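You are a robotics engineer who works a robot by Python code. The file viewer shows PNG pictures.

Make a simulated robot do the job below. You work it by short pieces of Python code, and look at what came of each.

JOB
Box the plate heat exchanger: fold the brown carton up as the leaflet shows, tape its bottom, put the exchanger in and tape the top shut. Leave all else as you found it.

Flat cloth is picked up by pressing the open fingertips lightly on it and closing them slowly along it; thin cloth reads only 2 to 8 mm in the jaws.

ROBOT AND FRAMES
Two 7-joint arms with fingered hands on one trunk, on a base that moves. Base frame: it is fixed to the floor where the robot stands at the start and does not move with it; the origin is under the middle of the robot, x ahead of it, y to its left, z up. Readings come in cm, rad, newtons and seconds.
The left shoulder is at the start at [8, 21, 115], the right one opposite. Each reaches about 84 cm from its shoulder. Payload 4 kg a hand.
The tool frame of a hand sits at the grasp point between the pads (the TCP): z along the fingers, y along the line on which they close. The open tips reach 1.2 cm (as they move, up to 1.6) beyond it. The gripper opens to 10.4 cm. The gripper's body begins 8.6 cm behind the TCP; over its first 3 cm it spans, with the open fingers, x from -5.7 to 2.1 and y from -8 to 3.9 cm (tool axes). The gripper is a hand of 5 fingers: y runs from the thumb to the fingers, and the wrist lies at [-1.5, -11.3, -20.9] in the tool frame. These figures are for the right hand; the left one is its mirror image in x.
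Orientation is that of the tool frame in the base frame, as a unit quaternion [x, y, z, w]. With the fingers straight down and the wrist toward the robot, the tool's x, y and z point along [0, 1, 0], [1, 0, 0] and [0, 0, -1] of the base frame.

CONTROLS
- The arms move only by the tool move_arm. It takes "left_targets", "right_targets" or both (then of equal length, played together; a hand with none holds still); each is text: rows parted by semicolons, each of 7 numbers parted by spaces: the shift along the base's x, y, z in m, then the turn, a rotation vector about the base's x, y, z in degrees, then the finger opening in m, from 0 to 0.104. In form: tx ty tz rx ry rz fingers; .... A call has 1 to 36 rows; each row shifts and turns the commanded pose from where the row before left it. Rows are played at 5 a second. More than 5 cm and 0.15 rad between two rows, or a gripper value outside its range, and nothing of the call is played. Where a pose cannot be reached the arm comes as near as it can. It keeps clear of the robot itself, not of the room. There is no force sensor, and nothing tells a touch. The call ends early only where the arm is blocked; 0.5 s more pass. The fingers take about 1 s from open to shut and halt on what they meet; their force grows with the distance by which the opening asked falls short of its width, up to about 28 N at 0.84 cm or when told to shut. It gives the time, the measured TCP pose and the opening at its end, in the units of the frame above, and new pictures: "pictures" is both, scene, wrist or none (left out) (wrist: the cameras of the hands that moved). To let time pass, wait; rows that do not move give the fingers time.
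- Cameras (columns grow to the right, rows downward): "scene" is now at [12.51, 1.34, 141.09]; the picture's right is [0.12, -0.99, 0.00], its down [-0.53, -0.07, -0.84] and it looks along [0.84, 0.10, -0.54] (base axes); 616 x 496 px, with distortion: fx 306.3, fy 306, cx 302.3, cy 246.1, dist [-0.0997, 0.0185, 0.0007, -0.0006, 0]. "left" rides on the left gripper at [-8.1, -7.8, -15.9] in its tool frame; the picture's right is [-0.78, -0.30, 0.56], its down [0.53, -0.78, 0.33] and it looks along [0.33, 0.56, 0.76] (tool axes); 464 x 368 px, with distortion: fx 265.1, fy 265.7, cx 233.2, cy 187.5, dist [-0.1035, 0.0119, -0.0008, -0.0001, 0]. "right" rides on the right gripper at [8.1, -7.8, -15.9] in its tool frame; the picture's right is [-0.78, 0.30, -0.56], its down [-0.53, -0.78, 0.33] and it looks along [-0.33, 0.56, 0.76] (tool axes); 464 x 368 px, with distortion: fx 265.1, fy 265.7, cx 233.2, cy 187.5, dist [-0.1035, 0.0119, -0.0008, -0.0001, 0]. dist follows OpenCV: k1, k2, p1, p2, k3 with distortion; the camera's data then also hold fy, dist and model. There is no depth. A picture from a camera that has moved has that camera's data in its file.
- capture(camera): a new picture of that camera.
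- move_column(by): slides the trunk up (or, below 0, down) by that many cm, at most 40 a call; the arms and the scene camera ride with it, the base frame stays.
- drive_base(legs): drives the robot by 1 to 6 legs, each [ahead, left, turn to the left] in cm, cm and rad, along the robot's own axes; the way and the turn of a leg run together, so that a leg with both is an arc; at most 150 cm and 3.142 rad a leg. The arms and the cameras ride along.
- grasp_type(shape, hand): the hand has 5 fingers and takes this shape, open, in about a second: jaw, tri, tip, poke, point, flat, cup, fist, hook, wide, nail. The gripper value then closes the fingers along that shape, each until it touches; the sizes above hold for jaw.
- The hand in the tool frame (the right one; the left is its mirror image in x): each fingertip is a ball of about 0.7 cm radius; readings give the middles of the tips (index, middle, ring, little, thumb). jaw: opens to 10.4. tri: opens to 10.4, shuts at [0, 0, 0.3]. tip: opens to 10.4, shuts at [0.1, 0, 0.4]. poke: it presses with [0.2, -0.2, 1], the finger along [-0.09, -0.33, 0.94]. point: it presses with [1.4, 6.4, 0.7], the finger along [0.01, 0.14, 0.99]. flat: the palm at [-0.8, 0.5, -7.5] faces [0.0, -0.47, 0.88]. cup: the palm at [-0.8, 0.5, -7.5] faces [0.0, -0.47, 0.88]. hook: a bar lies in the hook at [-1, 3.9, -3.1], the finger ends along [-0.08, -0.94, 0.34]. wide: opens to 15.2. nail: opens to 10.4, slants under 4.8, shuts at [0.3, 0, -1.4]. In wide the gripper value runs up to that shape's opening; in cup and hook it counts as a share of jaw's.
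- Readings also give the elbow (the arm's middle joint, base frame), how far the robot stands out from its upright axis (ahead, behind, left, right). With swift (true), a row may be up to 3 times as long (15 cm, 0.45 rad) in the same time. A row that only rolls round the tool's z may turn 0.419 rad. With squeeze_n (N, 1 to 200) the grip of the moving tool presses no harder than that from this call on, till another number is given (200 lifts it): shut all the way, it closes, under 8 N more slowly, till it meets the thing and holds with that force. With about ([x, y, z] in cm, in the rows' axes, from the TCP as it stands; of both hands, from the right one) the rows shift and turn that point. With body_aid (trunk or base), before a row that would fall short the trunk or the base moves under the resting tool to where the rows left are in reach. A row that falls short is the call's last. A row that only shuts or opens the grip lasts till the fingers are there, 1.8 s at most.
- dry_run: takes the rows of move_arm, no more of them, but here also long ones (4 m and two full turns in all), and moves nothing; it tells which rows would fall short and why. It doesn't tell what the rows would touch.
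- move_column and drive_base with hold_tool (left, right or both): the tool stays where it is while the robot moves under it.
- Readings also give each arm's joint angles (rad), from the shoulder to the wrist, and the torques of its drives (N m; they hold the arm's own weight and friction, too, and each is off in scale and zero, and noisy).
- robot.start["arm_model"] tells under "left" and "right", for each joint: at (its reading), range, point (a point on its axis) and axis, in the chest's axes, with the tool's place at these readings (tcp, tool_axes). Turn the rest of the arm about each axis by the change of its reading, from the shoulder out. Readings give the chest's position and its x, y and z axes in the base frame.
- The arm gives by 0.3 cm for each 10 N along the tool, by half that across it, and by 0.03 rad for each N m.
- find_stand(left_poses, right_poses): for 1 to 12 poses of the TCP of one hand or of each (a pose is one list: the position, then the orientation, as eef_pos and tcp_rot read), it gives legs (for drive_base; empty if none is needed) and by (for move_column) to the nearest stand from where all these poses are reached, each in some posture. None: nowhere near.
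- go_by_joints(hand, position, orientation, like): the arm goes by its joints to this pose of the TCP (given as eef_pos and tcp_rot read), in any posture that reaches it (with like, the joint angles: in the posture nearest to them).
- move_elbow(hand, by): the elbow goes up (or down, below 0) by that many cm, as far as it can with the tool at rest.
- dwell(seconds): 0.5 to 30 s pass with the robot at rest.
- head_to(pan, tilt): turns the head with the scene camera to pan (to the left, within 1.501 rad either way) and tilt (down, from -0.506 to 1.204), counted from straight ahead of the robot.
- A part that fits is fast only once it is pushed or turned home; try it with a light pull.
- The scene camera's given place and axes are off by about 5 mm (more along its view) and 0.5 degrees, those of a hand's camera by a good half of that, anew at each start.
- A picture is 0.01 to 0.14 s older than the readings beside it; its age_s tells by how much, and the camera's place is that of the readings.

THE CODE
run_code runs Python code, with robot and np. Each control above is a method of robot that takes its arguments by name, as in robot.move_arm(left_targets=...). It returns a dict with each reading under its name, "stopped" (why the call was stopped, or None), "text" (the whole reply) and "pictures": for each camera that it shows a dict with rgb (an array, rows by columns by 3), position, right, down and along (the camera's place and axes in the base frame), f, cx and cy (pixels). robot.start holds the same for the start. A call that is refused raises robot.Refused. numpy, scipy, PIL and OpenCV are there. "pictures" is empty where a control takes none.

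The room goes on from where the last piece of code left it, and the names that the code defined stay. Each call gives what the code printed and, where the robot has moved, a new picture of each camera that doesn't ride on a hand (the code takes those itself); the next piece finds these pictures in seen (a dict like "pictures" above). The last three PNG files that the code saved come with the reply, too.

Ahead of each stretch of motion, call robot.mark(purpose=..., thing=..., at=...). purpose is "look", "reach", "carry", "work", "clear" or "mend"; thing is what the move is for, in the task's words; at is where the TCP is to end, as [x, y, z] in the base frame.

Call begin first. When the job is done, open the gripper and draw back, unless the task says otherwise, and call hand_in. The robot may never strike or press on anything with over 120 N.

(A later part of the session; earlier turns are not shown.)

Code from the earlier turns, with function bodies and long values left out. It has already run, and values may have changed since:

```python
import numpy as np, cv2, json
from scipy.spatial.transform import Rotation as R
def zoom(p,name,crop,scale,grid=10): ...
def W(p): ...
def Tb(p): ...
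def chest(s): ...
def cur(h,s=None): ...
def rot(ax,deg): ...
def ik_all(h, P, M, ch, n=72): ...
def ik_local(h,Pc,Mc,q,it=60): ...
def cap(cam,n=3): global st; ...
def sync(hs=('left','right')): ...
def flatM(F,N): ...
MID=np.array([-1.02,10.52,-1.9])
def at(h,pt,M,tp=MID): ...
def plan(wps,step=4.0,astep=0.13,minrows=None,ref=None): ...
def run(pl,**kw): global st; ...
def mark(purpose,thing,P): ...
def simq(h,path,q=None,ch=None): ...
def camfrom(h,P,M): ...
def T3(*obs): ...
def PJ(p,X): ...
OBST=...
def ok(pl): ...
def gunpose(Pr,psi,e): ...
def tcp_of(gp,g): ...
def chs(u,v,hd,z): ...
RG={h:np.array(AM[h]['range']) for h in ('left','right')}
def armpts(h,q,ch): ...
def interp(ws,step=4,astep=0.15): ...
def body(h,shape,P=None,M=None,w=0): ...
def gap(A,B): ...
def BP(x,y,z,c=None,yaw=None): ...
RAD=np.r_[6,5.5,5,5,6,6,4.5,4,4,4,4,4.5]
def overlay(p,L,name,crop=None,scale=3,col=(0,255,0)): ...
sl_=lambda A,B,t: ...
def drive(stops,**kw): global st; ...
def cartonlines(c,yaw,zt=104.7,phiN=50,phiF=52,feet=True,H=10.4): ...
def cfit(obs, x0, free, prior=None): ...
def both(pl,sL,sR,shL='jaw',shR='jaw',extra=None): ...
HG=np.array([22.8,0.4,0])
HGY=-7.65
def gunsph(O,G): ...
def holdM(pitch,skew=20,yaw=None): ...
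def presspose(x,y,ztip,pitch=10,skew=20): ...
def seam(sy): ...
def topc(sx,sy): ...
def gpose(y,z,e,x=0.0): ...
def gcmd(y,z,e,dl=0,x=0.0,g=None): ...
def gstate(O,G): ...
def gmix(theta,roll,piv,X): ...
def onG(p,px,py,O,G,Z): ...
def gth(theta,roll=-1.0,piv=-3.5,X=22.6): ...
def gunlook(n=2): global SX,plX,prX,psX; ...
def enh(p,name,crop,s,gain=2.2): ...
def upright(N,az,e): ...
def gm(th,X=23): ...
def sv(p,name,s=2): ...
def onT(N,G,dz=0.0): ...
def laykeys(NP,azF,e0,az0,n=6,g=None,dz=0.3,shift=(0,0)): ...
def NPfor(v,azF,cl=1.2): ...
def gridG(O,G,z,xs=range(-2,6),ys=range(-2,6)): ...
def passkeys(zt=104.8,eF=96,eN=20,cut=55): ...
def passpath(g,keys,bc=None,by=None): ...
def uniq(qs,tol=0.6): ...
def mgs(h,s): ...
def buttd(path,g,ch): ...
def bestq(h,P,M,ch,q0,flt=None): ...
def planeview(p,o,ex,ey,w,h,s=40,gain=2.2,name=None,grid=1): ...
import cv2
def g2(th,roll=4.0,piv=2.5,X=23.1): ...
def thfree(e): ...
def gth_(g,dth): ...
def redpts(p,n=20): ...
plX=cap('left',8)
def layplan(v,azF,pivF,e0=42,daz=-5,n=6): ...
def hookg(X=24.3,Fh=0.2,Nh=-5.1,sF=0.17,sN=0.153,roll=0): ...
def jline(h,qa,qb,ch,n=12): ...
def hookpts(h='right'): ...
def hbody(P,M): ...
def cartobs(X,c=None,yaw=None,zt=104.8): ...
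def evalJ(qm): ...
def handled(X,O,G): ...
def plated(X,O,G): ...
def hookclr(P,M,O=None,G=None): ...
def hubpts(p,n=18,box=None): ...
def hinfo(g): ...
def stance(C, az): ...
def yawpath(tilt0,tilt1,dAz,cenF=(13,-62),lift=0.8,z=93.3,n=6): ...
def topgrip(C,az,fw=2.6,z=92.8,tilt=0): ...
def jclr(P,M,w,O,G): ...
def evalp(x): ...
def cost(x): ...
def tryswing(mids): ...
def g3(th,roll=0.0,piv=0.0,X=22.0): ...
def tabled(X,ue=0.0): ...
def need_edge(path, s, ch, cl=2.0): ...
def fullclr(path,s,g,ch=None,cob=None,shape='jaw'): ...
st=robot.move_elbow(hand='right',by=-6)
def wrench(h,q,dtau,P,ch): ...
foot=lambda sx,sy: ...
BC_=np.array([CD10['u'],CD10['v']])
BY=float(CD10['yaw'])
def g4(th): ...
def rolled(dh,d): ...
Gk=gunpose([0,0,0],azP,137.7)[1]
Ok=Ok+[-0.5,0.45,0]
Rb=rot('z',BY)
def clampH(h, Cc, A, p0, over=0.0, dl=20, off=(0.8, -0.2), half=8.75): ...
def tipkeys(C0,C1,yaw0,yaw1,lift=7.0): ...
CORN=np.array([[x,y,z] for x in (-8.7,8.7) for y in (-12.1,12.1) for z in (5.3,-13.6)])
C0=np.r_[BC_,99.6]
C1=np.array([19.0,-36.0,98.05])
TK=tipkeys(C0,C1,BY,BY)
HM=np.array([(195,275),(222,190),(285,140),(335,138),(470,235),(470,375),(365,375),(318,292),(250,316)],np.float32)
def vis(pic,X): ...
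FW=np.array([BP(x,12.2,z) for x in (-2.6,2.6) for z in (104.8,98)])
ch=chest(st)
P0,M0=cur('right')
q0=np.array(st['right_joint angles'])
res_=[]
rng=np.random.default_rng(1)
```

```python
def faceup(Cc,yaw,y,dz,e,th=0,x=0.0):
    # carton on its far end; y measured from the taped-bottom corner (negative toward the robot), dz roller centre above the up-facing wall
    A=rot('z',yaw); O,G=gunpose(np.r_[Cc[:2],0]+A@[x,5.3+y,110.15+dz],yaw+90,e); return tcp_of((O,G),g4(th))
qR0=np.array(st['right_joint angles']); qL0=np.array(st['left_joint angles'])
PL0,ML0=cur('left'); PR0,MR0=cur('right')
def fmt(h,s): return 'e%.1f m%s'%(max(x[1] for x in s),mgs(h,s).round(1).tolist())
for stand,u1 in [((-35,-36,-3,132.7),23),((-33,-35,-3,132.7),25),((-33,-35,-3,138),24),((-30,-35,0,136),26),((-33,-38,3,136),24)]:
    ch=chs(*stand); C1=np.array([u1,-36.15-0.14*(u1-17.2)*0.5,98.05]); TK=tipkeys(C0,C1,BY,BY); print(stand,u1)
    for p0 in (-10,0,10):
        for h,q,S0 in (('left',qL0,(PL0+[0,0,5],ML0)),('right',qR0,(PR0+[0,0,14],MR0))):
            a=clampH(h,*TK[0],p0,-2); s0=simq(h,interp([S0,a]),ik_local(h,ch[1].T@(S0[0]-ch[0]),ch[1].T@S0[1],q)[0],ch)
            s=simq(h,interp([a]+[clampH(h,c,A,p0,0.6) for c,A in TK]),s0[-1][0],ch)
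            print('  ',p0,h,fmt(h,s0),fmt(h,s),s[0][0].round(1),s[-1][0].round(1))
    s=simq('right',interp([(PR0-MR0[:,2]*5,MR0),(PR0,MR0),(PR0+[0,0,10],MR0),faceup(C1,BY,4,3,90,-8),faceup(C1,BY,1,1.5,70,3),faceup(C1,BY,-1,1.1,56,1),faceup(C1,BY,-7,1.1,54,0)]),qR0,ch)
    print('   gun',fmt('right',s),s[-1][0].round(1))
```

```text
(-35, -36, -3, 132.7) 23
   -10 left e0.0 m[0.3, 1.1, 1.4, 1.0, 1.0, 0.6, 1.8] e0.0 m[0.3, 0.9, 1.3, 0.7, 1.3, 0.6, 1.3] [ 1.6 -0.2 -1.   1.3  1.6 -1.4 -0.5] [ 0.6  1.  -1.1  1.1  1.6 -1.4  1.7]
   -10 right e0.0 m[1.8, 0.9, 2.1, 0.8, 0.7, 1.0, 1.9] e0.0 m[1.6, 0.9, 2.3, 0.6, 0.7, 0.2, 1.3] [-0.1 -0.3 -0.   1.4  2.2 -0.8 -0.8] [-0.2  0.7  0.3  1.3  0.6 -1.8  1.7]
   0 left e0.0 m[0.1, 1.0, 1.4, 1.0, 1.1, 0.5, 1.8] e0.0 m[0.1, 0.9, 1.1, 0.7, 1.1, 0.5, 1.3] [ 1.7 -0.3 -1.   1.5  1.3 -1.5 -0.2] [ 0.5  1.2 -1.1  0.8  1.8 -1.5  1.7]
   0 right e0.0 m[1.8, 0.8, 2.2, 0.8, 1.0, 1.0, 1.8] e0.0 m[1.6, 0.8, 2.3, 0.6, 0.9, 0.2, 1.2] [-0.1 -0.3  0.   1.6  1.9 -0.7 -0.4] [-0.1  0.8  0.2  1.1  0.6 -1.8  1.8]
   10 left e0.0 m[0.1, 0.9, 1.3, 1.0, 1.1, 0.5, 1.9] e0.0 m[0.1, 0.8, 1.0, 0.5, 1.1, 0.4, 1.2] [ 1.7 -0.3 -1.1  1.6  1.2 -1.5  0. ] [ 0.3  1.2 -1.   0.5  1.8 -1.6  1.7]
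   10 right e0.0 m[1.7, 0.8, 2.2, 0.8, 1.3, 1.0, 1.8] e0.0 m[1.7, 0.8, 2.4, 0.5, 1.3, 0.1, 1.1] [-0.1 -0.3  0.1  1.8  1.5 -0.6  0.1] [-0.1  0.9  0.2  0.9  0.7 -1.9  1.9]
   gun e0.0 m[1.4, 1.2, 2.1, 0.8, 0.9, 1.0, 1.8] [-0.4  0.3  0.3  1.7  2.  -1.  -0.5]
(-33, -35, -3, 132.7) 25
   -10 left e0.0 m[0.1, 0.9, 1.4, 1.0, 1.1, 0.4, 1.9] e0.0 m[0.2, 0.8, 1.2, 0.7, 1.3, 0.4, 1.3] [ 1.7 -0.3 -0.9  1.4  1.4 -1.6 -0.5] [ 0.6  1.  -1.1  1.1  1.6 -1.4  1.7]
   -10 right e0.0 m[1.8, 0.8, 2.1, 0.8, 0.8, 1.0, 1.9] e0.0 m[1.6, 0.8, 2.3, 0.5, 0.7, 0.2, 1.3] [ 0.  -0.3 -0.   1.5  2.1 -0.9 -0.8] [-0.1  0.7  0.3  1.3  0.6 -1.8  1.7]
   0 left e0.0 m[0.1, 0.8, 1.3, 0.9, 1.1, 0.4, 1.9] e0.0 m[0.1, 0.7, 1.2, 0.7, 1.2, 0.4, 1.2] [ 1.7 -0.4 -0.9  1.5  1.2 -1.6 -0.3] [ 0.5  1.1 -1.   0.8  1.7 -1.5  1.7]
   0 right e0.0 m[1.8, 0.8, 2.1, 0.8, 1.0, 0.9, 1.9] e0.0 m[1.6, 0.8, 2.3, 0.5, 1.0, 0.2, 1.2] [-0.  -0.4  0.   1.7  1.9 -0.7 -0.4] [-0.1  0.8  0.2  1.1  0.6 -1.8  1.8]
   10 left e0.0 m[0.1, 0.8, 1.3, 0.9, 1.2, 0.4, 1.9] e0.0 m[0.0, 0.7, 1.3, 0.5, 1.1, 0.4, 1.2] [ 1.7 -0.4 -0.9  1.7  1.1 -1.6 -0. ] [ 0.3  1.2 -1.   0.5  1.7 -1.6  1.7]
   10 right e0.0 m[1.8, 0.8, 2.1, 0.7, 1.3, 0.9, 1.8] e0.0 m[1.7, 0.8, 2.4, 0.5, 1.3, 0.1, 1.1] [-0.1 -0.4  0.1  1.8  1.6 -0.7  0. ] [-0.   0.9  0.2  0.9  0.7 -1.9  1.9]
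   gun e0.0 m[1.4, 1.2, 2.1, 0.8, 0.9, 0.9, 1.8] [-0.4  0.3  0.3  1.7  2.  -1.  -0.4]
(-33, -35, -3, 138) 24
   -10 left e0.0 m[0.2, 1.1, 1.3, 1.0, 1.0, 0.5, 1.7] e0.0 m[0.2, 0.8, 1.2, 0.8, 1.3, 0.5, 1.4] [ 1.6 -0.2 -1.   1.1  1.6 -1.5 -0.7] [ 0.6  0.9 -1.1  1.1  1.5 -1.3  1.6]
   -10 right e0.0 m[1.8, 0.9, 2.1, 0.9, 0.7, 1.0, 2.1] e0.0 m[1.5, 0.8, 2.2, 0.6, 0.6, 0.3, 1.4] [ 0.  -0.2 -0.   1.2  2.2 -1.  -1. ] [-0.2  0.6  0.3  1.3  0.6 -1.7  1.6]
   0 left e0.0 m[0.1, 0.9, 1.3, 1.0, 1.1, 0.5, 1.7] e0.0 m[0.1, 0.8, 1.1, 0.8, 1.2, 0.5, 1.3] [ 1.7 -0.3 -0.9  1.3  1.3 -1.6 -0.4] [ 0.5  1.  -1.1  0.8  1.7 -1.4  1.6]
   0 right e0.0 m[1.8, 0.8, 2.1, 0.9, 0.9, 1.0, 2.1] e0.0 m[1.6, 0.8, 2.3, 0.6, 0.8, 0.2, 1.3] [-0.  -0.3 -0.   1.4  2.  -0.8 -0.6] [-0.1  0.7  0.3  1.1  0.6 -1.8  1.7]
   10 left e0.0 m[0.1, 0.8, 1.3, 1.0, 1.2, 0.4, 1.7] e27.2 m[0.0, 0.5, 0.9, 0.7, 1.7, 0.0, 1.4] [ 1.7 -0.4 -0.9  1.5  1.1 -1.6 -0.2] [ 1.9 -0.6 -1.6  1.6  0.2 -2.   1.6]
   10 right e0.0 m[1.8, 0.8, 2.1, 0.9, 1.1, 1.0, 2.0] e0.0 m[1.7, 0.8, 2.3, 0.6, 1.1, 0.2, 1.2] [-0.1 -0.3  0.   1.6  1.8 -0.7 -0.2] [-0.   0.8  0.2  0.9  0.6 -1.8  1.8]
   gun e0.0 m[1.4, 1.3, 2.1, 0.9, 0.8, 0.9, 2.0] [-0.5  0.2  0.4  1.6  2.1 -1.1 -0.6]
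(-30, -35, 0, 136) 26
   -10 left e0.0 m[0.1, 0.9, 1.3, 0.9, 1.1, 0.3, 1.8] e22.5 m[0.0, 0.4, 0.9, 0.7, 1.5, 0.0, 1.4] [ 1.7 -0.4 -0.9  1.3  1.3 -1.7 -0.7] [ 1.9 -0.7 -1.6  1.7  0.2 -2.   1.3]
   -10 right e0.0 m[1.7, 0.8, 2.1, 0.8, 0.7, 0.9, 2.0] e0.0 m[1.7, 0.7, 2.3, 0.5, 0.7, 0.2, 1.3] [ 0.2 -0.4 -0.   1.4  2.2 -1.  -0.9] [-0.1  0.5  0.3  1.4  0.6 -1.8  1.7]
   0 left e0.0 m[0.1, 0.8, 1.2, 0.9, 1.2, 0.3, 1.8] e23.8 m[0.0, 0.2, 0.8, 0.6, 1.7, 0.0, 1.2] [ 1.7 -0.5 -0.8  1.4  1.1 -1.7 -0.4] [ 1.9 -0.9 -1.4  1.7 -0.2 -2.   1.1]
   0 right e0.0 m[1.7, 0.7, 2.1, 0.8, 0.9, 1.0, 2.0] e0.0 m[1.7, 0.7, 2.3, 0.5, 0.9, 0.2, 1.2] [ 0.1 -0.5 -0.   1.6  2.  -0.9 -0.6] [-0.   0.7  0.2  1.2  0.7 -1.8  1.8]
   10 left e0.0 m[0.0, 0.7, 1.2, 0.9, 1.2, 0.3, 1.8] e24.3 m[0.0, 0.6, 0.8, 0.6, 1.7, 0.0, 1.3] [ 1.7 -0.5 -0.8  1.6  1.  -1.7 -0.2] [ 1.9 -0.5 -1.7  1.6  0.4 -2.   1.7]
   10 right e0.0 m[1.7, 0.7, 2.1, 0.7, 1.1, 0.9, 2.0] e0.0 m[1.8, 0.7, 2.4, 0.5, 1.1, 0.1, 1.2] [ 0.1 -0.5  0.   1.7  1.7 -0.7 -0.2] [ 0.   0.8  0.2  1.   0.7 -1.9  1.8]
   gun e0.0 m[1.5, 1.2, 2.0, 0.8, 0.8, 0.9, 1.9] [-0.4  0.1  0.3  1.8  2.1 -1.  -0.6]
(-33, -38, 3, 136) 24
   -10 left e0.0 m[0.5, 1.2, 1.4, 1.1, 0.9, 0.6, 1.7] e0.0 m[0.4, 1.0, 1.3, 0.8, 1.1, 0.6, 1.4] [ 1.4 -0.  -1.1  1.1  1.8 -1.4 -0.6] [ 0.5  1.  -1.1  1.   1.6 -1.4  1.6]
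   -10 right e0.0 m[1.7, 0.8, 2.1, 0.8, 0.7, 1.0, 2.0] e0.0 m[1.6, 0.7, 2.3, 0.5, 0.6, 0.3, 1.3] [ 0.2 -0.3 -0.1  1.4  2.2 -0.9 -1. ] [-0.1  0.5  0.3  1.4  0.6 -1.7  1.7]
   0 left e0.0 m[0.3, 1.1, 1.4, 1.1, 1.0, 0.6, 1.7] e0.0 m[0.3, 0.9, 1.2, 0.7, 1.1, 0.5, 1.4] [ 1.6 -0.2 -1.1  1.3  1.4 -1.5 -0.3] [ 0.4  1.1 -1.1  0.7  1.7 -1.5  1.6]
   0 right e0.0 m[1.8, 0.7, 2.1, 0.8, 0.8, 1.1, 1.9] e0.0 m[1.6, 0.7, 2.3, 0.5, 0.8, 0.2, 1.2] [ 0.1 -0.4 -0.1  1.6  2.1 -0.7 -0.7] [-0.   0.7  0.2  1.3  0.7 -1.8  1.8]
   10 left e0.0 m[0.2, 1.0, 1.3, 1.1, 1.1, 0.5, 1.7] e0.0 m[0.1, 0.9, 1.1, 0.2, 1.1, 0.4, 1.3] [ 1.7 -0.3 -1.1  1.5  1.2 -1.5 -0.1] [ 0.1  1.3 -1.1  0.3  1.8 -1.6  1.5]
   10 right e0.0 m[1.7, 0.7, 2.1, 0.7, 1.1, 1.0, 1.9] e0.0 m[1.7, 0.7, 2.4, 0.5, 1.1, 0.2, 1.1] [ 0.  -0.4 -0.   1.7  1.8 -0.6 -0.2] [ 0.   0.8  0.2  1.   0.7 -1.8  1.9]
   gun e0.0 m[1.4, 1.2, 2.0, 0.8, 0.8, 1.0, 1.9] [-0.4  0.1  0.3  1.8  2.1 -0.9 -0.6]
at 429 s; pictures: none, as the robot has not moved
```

```python
ST1=(-33.5,-37,1.0); ch1=chs(*ST1,132.7); chN=chest(st)
Ok2=Ok+np.array([-0.6,0.6,0])
res_=[]; rng=np.random.default_rng(2); sh=armpts('right',qR0,ch1)[0]
for k in range(5000):
    rv=rng.normal(size=3)*0.35; M=R.from_rotvec(rv).as_matrix()@MR0
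    wr=np.array([rng.uniform(22,33),rng.uniform(-62,-44),rng.uniform(116,136)]); P=wr-M@[-1.5,-11.3,-20.9]
    if np.linalg.norm(wr-sh)>59.0: continue
    cam=P+M@[8.1,-7.8,-15.9]; d=cam-BP(0,12.2,101.5); gz=np.degrees(np.arcsin(d@Rb[:,1]/np.linalg.norm(d)))
    if gz<17: continue
    pic=camfrom('right',P,M); v=vis(pic,FW)
    if v<5: continue
    B=body('right','jaw',P,M,0.055); cl=min((cartobs(B[:,:3])-B[:,3]).min(),(OBST['leaflet'](B[:,:3])-B[:,3]).min(),gap(B,gunsph(Ok2,Gk)))
    if cl<2.5: continue
    s=simq('right',interp([(PR0,MR0),(P,M)]),qR0,ch1)
    if s[-1][1]>0.1: continue
    res_.append((gz/np.linalg.norm(d)*30,gz,np.linalg.norm(d),np.degrees(np.linalg.norm(rv)),v,cl,mgs('right',s).min(),P,M))
res_.sort(key=lambda r:-r[0]+r[3]*0.15)
for r in res_[:12]: print(np.round(r[:7],1),r[7].round(1),(r[8]@[0,0.882,0.471]).round(2),(r[8]@[0,-0.471,0.882]).round(2))
```

```text
[30.3 24.6 24.4 61.6  9.   3.7  0.6] [ 33.6 -25.7 113.6] [ 0.14  0.38 -0.92] [0.05 0.92 0.39]
[27.5 21.8 23.8 54.2 22.3  4.9  0.7] [ 37.3 -29.  114.7] [ 0.24  0.44 -0.87] [0.4  0.77 0.5 ]
[26.5 25.  28.3 74.9 14.5  8.2  0.4] [ 36.1 -34.8 116.4] [-0.14  0.43 -0.89] [0.54 0.79 0.3 ]
[22.6 23.5 31.2 53.  30.8 10.9  0.6] [ 41.3 -33.4 119.1] [ 0.24  0.36 -0.9 ] [0.46 0.78 0.43]
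[22.8 21.9 28.7 56.1  7.   9.   0.6] [ 36.3 -27.2 119.2] [ 0.22  0.44 -0.87] [0.18 0.86 0.48]
[21.9 21.5 29.5 53.2 18.6  8.9  0.7] [ 41.  -34.2 116.8] [ 0.22  0.3  -0.93] [0.57 0.74 0.37]
[23.2 19.6 25.3 68.  18.7  6.7  0.3] [ 41.4 -36.9 112.5] [ 0.12  0.4  -0.91] [0.83 0.47 0.31]
[19.8 19.6 29.7 50.6 19.5  8.4  0.6] [ 39.9 -31.7 117. ] [ 0.24  0.21 -0.95] [0.5  0.81 0.3 ]
[19.6 20.1 30.7 49.1 15.1 11.3  0.8] [ 41.3 -35.7 120.5] [ 0.37  0.46 -0.81] [0.46 0.66 0.59]
[19.  23.9 37.7 58.9 24.1 15.9  0.6] [ 43.3 -41.9 126.1] [ 0.29  0.63 -0.72] [0.44 0.58 0.69]
[18.1 19.4 32.3 52.5 40.5 12.   0.6] [ 41.  -31.9 120.4] [ 0.22  0.26 -0.94] [0.55 0.76 0.34]
[15.9 17.5 33.  46.1 10.  13.3  0.7] [ 40.1 -29.4 122.9] [ 0.34  0.33 -0.88] [0.38 0.81 0.45]
at 429 s; pictures: none, as the robot has not moved
```

```python
def back(S,chA,chB):
    # pose that rides from stand chA to S at stand chB
    T=chA[1]@chB[1].T; P=chA[0]+T@(S[0]-chB[0]); P[2]=S[0][2]; return P,T@S[1]
LOOK=(np.array([40.5,-33.5,118.0]),flatM([0.24,0.36,-0.9],[0.46,0.78,0.43]))
print('vis',vis(camfrom('right',*LOOK),FW))
P0c=-12
preL=clampH('left',C0+Rb@[0,-1,1.0],Rb,P0c,-4.0)
chN=chs(-43.15,-42.03,10.2,132.7)
LK0=back(LOOK,chN,ch1); pL0=back(preL,chN,ch1); print(LK0[0],pL0[0])
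sync()
Ra=(PR0-MR0[:,2]*5.5+[0,0,1],MR0,0.07); Rb_=(PR0-MR0[:,2]*6.5+[0,0,13],sl_(MR0,LK0[1],0.25),0.07)
La=(PL0+[0,1.5,3.5],ML0); Lb=(PL0*0.5+pL0[0]*0.5+[0,4,5],sl_(ML0,pL0[1],0.45))
pl=plan({'left':[La,Lb,pL0],'right':[Ra,Rb_,LK0+(0.07,)]},step=[2.5,4,4],astep=0.13)
sL=simq('left',pl['left']); sR=simq('right',pl['right']); print(len(sL),fmt('left',sL),fmt('right',sR),ok(pl))
GSK=gunsph(Ok2,Gk)
def clrs(h,shape,path,s,ch=None,obs=None):
    ch=ch or chest(st); o={}
    obs=obs or {'box':cartobs,'leaf':OBST['leaflet'],'exch':OBST['exch'],'table':OBST['table']}
    for p,x in zip(path,s):
        B=np.r_[body(h,shape,p[0],p[1],p[2] if len(p)>2 else 0.07),np.c_[armpts(h,x[0],ch),RAD]]
        for k,f in obs.items(): o.setdefault(k,[]).append((f(B[:,:3])-B[:,3]).min())
        o.setdefault('gun',[]).append(gap(B,GSK))
    print(h,{k:(round(float(min(v)),1),int(np.argmin(v))) for k,v in o.items()}); return o
o=clrs('left','flat',pl['left'],sL); print(np.round(o['box'],1)); o=clrs('right','jaw',pl['right'],sR); print(np.round(o['gun'],1)); both(pl,sL,sR,'flat','jaw')
for t in (0,0.33,0.66,1):
    c=chs(*(np.array([-43.15,-42.03,10.2])*(1-t)+np.array(ST1)*t),132.7)
    clrs('left','flat',[back(pL0,c,chN)],[sL[-1]],c); clrs('right','jaw',[back(LK0,c,chN)],[sR[-1]],c)
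print(sL[-1][0],sL[-1][2],sR[-1][0])
```

```text
vis 21.846556514439367
[ 29.34 -26.74 118.  ] [ -3.8  -23.2   99.45]
dry [28, 28] every row is in reach
left fingertips at the last pose, as now bent (base frame): [[61.7, 19.4, 101.6], [63.3, 19.6, 99.6], [62.7, 19.9, 97.3], [60.7, 20.1, 94.7], [56.7, 19.5, 103.6]]
right fingertips at the last pose, as now bent (base frame): [[87.6, 21.9, 114.5], [86.0, 22.0, 114.4], [84.3, 21.6, 114.4], [82.8, 20.4, 114.2], [86.9, 22.1, 121.4]]
28 e0.0 m[0.4, 1.1, 1.6, 0.7, 0.8, 0.5, 1.4] e0.0 m[1.5, 1.0, 2.0, 0.7, 1.6, 0.3, 0.8] True
left {'box': (1.3, 0), 'leaf': (43.9, 0), 'exch': (11.2, 26), 'table': (8.2, 27), 'gun': (29.7, 0)}
[1.3 2.6 3.4 4.1 4.7 5.2 5.7 6.2 6.6 6.9 7.2 7.5 7.6 7.7 7.7 7.6 7.5 7.4 7.2 7.  6.8 6.6 6.4 6.2 6.1 5.9 5.6 5.3]
right {'box': (6.5, 23), 'leaf': (9.1, 0), 'exch': (25.4, 27), 'table': (7.5, 2), 'gun': (1.3, 0)}
[ 1.3  2.4  3.2  3.4  3.4  3.   2.9  2.9  3.2  3.5  3.9  4.3  4.4  4.4  4.2  4.2  4.4  4.7  5.1  6.4  8.4  9.9 12.2 15.  18.4 21.3 23.7 25.8]
between [30.0, 30.0, 30.0, 30.0, 30.0, 30.0, 30.0, 30.0, 30.0, 30.0, 30.0, 30.0, 30.0, 30.0, 30.0, 30.0, 30.0, 30.0, 30.0, 30.0, 30.0, 30.0, 30.0, 27.6, 25.4, 23.6, 22.5, 22.0]
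left {'box': (5.3, 0), 'leaf': (53.9, 0), 'exch': (11.2, 0), 'table': (8.2, 0), 'gun': (35.0, 0)}
right {'box': (7.6, 0), 'leaf': (28.8, 0), 'exch': (25.4, 0), 'table': (26.4, 0), 'gun': (25.9, 0)}
left {'box': (4.9, 0), 'leaf': (51.4, 0), 'exch': (8.8, 0), 'table': (7.3, 0), 'gun': (34.0, 0)}
right {'box': (7.6, 0), 'leaf': (26.0, 0), 'exch': (26.1, 0), 'table': (26.4, 0), 'gun': (24.0, 0)}
left {'box': (4.5, 0), 'leaf': (49.2, 0), 'exch': (7.1, 0), 'table': (6.1, 0), 'gun': (33.2, 0)}
right {'box': (7.6, 0), 'leaf': (23.6, 0), 'exch': (27.2, 0), 'table': (26.4, 0), 'gun': (22.4, 0)}
left {'box': (3.9, 0), 'leaf': (47.1, 0), 'exch': (5.0, 0), 'table': (4.4, 0), 'gun': (32.9, 0)}
right {'box': (8.9, 0), 'leaf': (21.4, 0), 'exch': (28.9, 0), 'table': (26.4, 0), 'gun': (20.8, 0)}
[ 1.44 -0.02 -0.96  1.25  1.74 -1.49 -0.49] [-40.74 -22.14 102.78] [-0.2   1.16  0.19  0.74  0.5  -1.33  2.21]
at 429 s; pictures: scene
```

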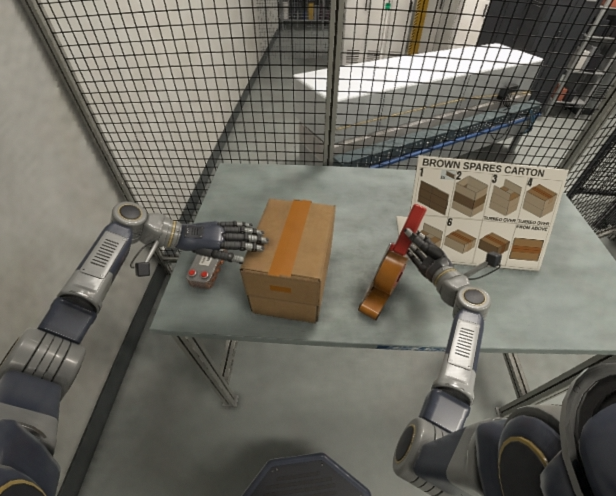

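```python
mark('reach','brown carton',preL[0])
if run(pl):
    drive([ST1])
    prX=cap('right',3); psX=cap('scene',2); plX=cap('left',2)
    enh(prX,'a.png',(0,0,464,368),2.5,1.5); sv(psX,'b.png'); sv(plX,'c.png')
```

```text
left tcp [ -3.93 -23.2   98.51] err [-0.13 -0.01 -0.94] rot [ 0.47  0.01 -2.62] w 0.0 elbow [-40.84 -20.34 102.78] q [1.405, 0.03, -0.981, 1.203, 1.782, -1.491, -0.524]
right tcp [ 29.57 -26.66 117.99] err [ 0.23  0.09 -0.01] rot [-0.18 -0.11 -0.27] w 6.83 elbow [ -7.08 -50.96 118.74] q [-0.209, 1.154, 0.213, 0.759, 0.483, -1.335, 2.211]
legs [[10.02, 4.23, -0.16]] stopped None chest [-33.72 -36.99 132.89] hd 0.96
left tcp [  7.95 -24.77  98.47] err [0. 0. 0.] rot [0. 0. 0.] w 0.0 elbow [-28.11 -16.01 102.54] q [1.405, 0.03, -0.981, 1.204, 1.78, -1.491, -0.525]
right tcp [ 40.46 -33.55 117.95] err [0. 0. 0.] rot [0. 0. 0.] w 6.83 elbow [  0.08 -51.72 118.85] q [-0.209, 1.152, 0.213, 0.763, 0.483, -1.337, 2.213]
at 437 s; pictures: scene, a.png, b.png, c.png
```

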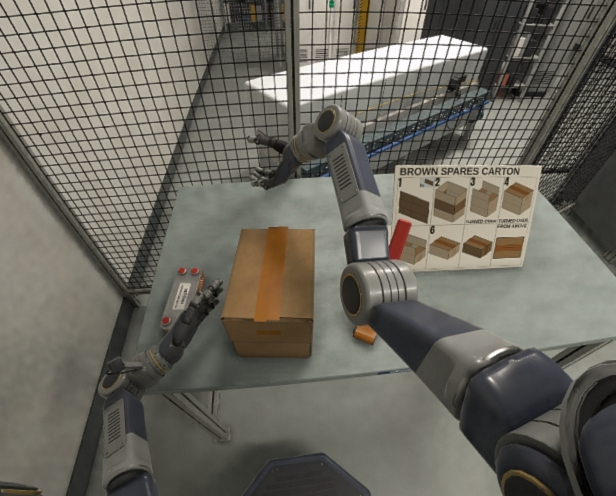

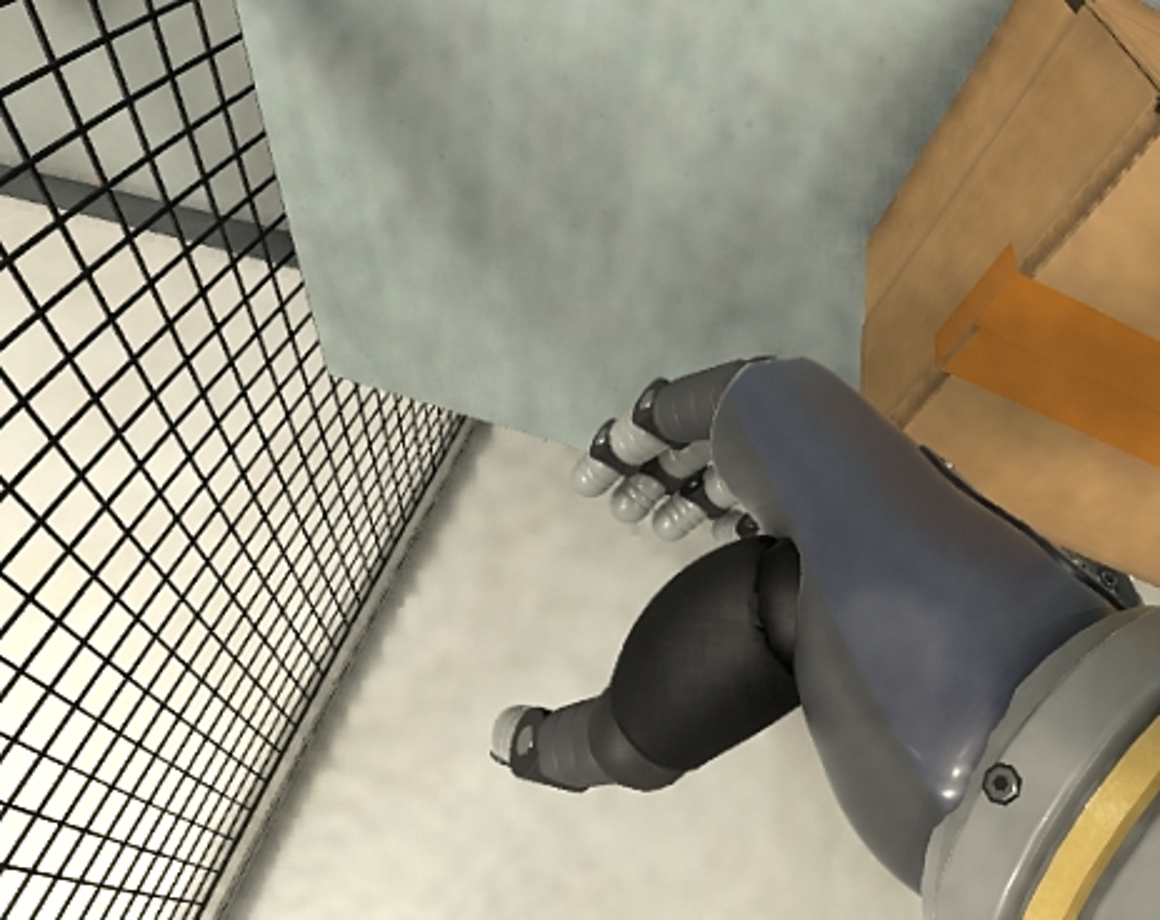

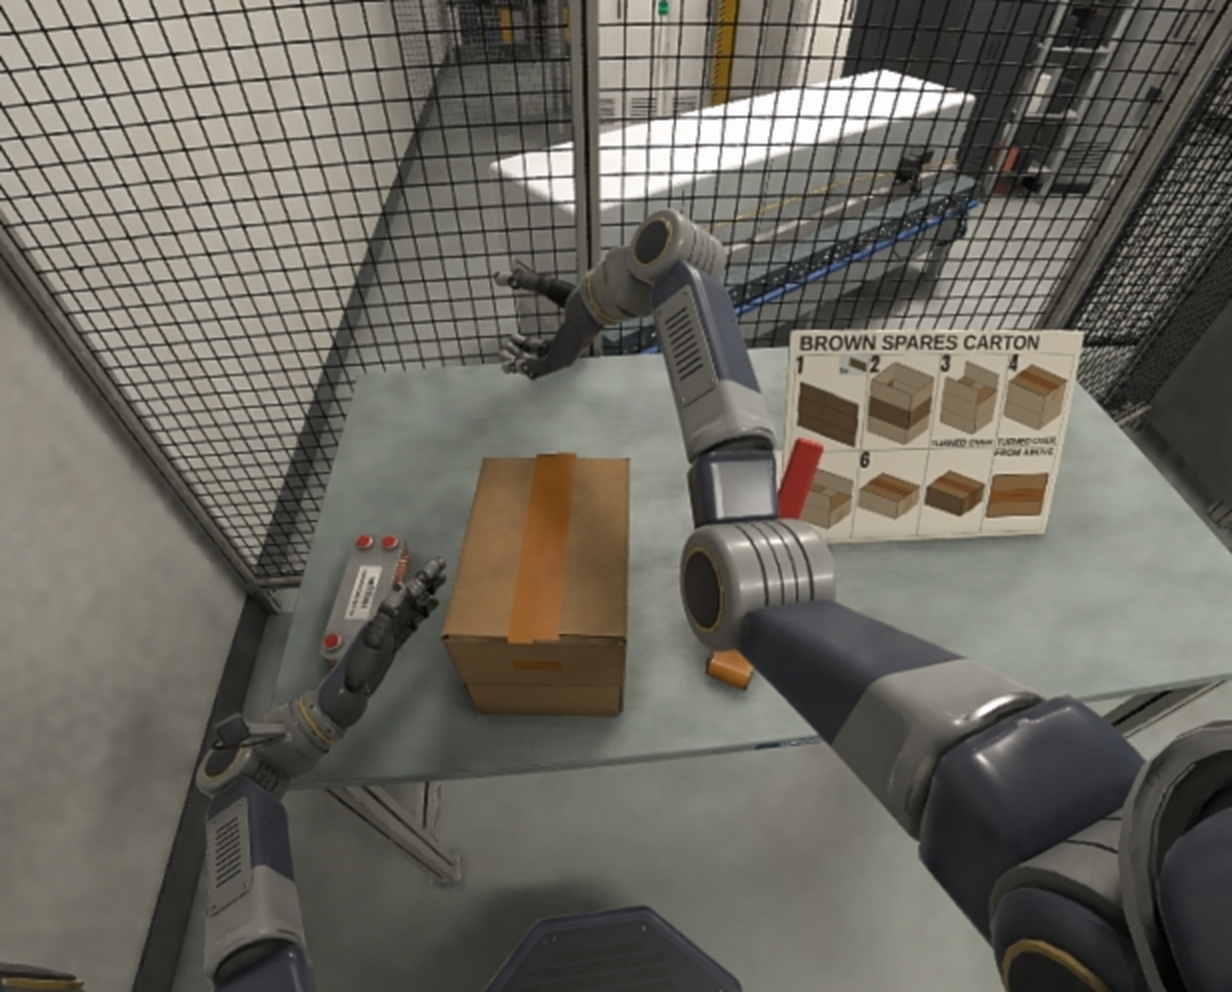

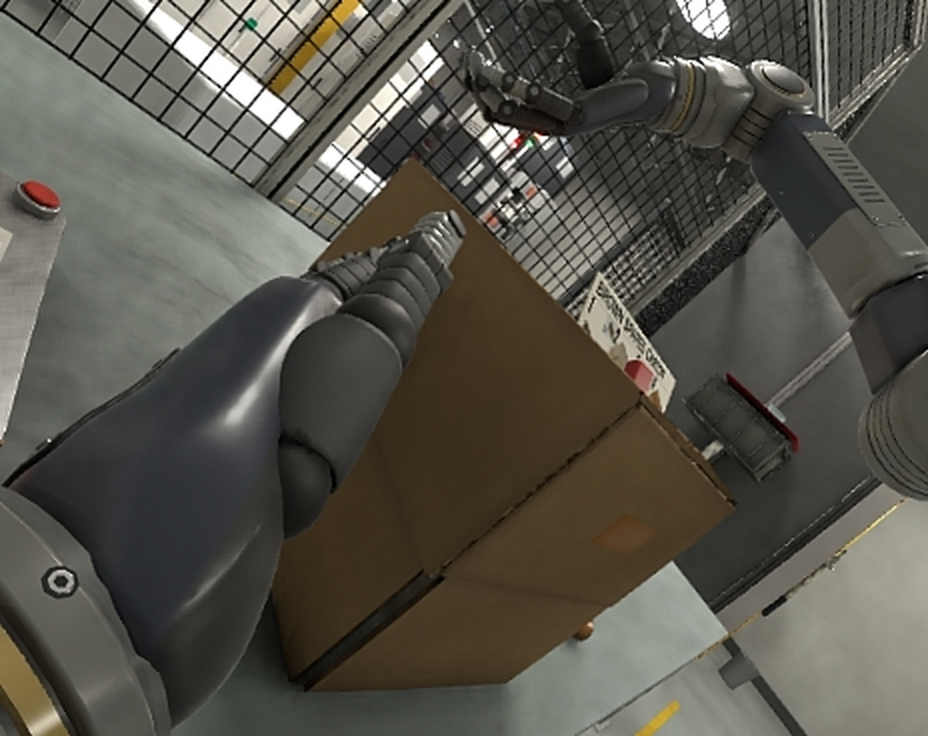

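```python
planeview(prX,BP(8.8,12.25,106),-Rb[:,0],[0,0,-1],17.6,12,s=50,gain=1.6,name='a.png')
planeview(plX,BP(-8.8,-12.25,106),Rb[:,0],[0,0,-1],17.6,12,s=50,gain=2,name='b.png')
overlay(prX,cartonlines(BC_,BY,104.8,90,90),'c.png',crop=(300,0,464,240),scale=5)
```

```text
at 437 s; pictures: a.png, b.png, c.png
```

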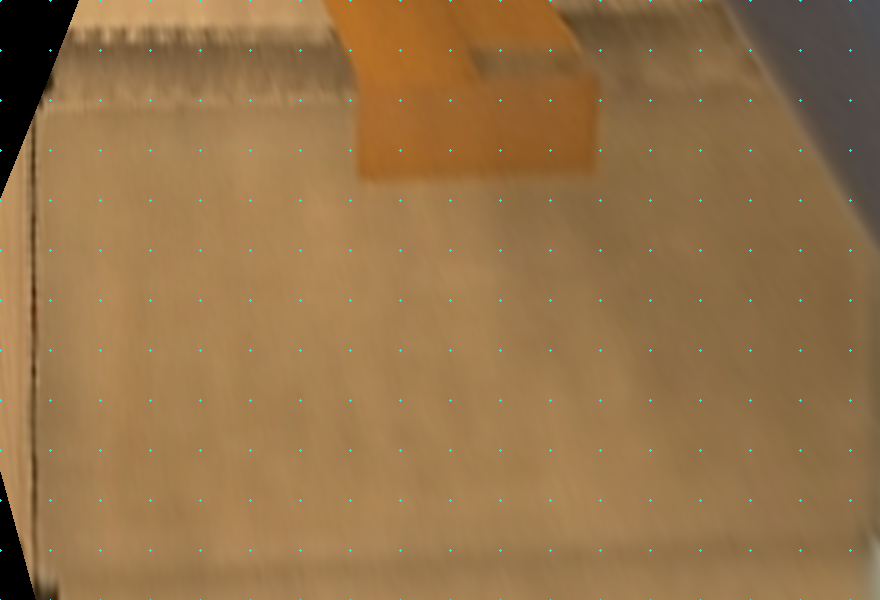

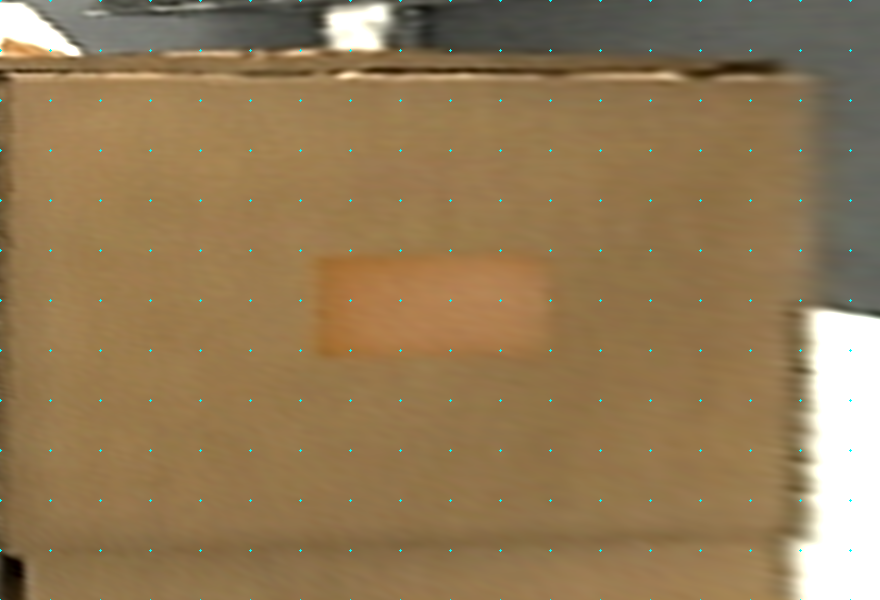

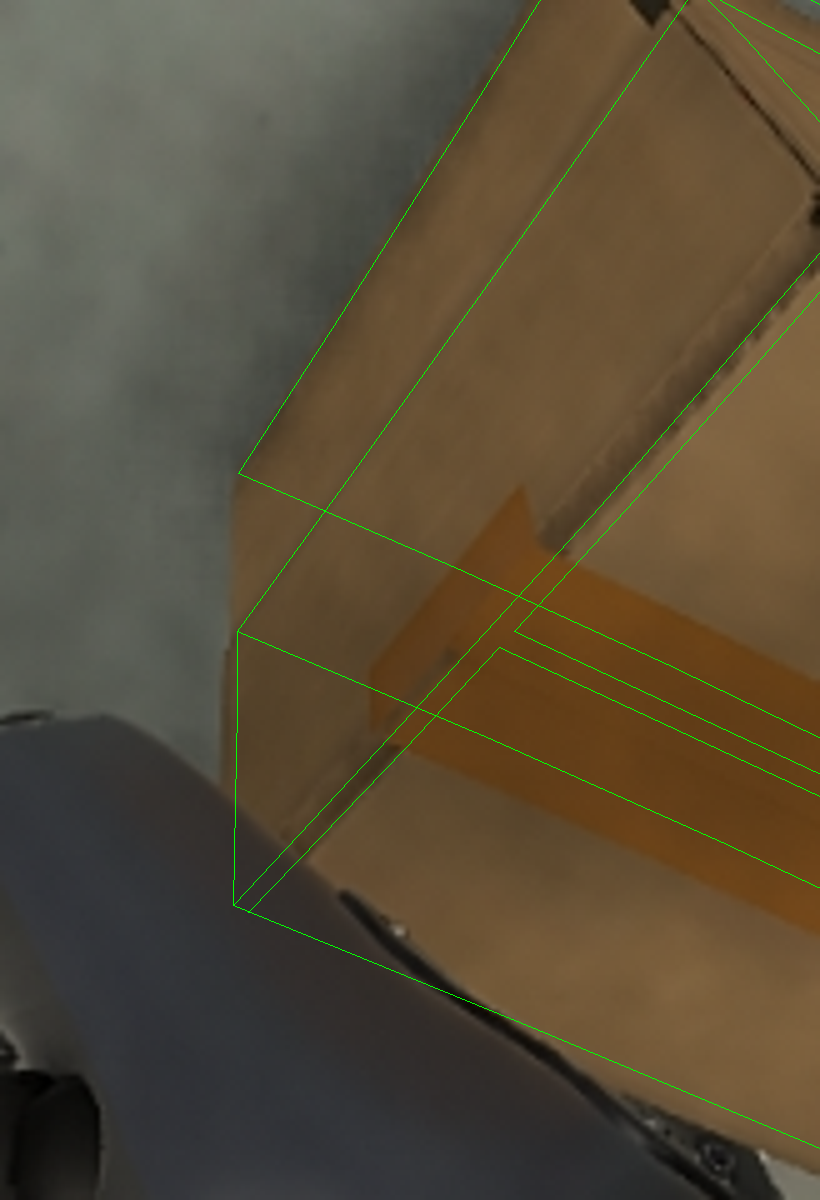

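```python
zoom(psX,'a.png',(210,215,330,365),8)
zoom(plX,'b.png',(120,60,400,360),4)
zoom(psX,'c.png',(330,200,430,360),7)
```

```text
at 437 s; pictures: a.png, b.png, c.png
```

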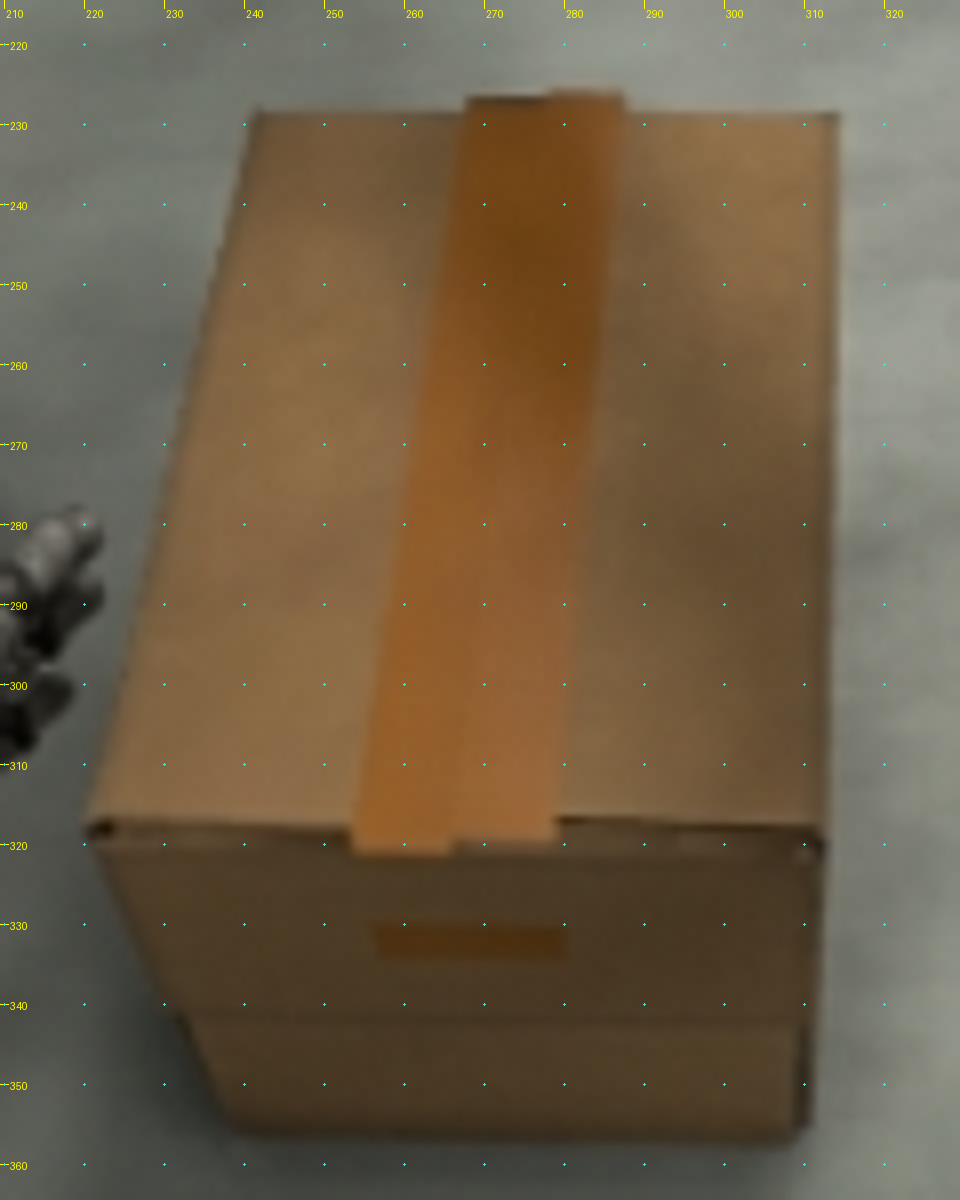

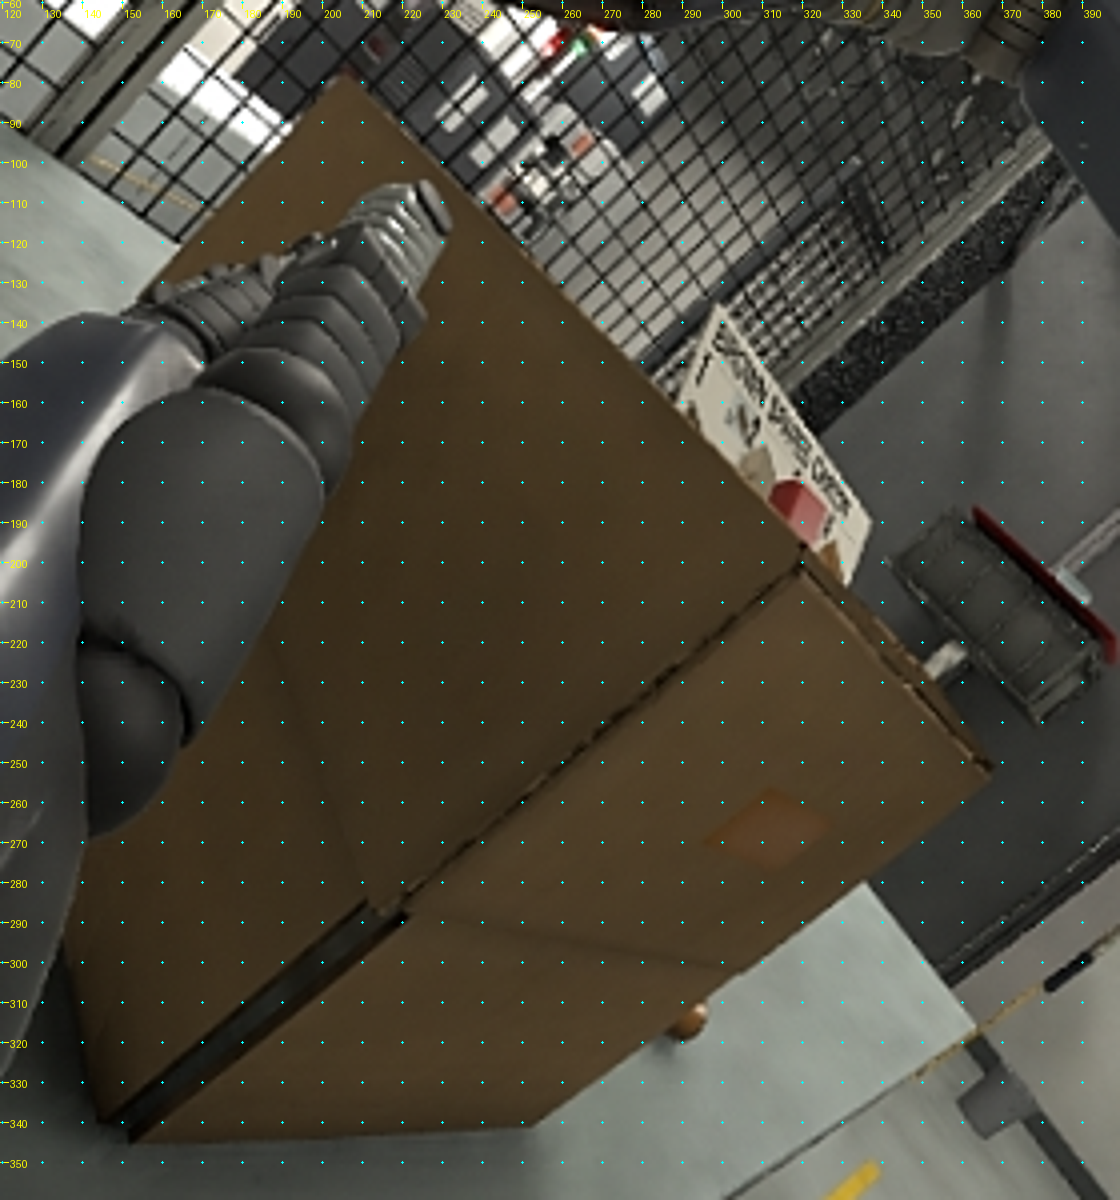

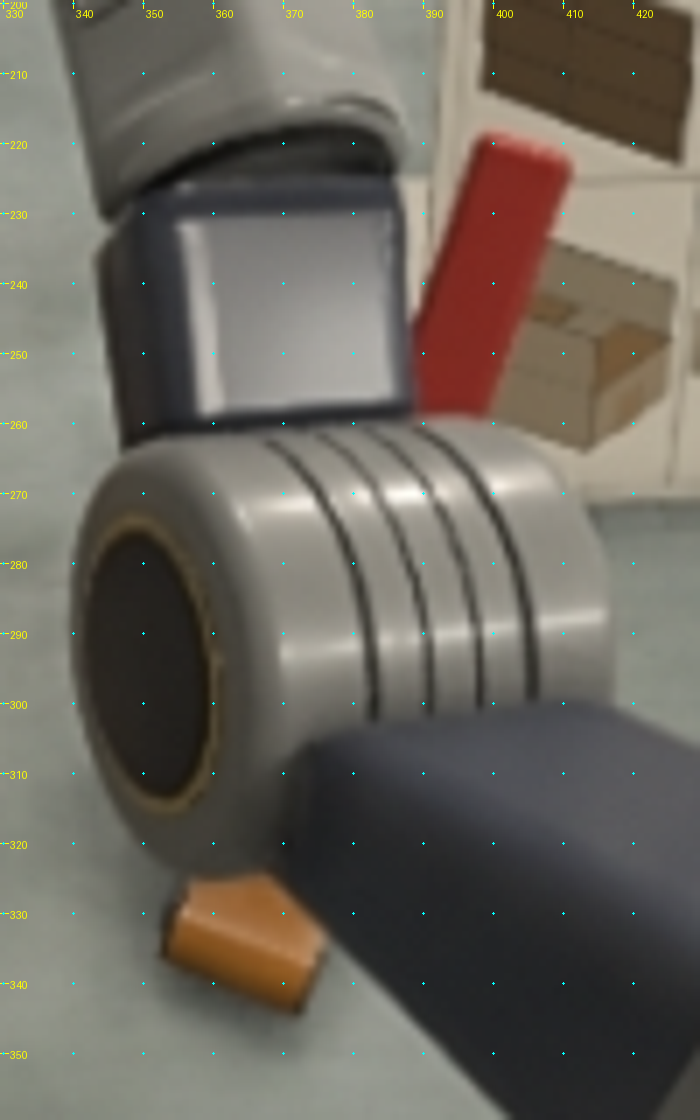

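```python
obs=[(psX,241.3,228.3,topc(-1,1)),(psX,314.3,228.5,topc(1,1)),(psX,220.2,318.2,topc(-1,-1)),(psX,312.8,319.5,topc(1,-1)),(psX,237.5,356,foot(-1,-1)),(psX,310.5,357.5,foot(1,-1)),
 (plX,205.5,76.5,topc(-1,1)),(plX,320.8,196.5,topc(-1,-1)),(plX,367.8,251.5,topc(1,-1)),(plX,215,288.5,lambda d:(-8.7,-12.1,d['zt']-10.45)),(plX,148,343,foot(-1,-1)),(plX,254,341,foot(1,-1)),
 (prX,347.5,94.5,foot(-1,1))]
d=cfit(obs,dict(u=17.2,v=-36.15,yaw=-98,zt=104.7,sh=0),['u','v','yaw','zt','sh'])
d=cfit(obs[:6],dict(u=17.2,v=-36.15,yaw=-98,zt=104.7,sh=0),['u','v','yaw','sh'])
d=cfit(obs[6:12],dict(u=17.2,v=-36.15,yaw=-98,zt=104.7,sh=0),['u','v','yaw','sh'])
print(T3((psX,404.5,219.8),(plX,319,185)))
print(Ok+Gk@(HG+rot('z',HGY)@[6.5,0,0]))
```

```text
{'u': 17.35, 'v': -35.95, 'yaw': -97.79, 'zt': 104.76, 'sh': 0.42} res [[0.9, -2.0], [0.5, -1.4], [2.3, -1.1], [1.9, -0.4], [1.4, -0.7], [1.9, -0.5], [-0.3, 1.2], [0.6, -0.4], [1.8, 0.4], [-2.5, 1.1], [-2.8, 1.7], [-1.2, 0.2], [-2.0, 1.4]]
{'u': 17.19, 'v': -35.66, 'yaw': -98.33, 'zt': 104.7, 'sh': 1.34} res [[0.1, -1.0], [-0.1, -0.8], [0.1, 0.2], [-0.1, 0.4], [-0.3, 0.3], [0.3, 0.1]]
{'u': 17.5, 'v': -36.15, 'yaw': -96.91, 'zt': 104.7, 'sh': -0.51} res [[-1.1, 1.1], [0.0, 0.6], [1.0, 0.3], [-0.9, 0.1], [0.2, -0.4], [-0.3, -1.1]]
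(array([ 25.95, -67.23, 107.11]), [0.15, 0.15])
[ 26.24 -68.15 107.32]
at 437 s; pictures: none, as the robot has not moved
```

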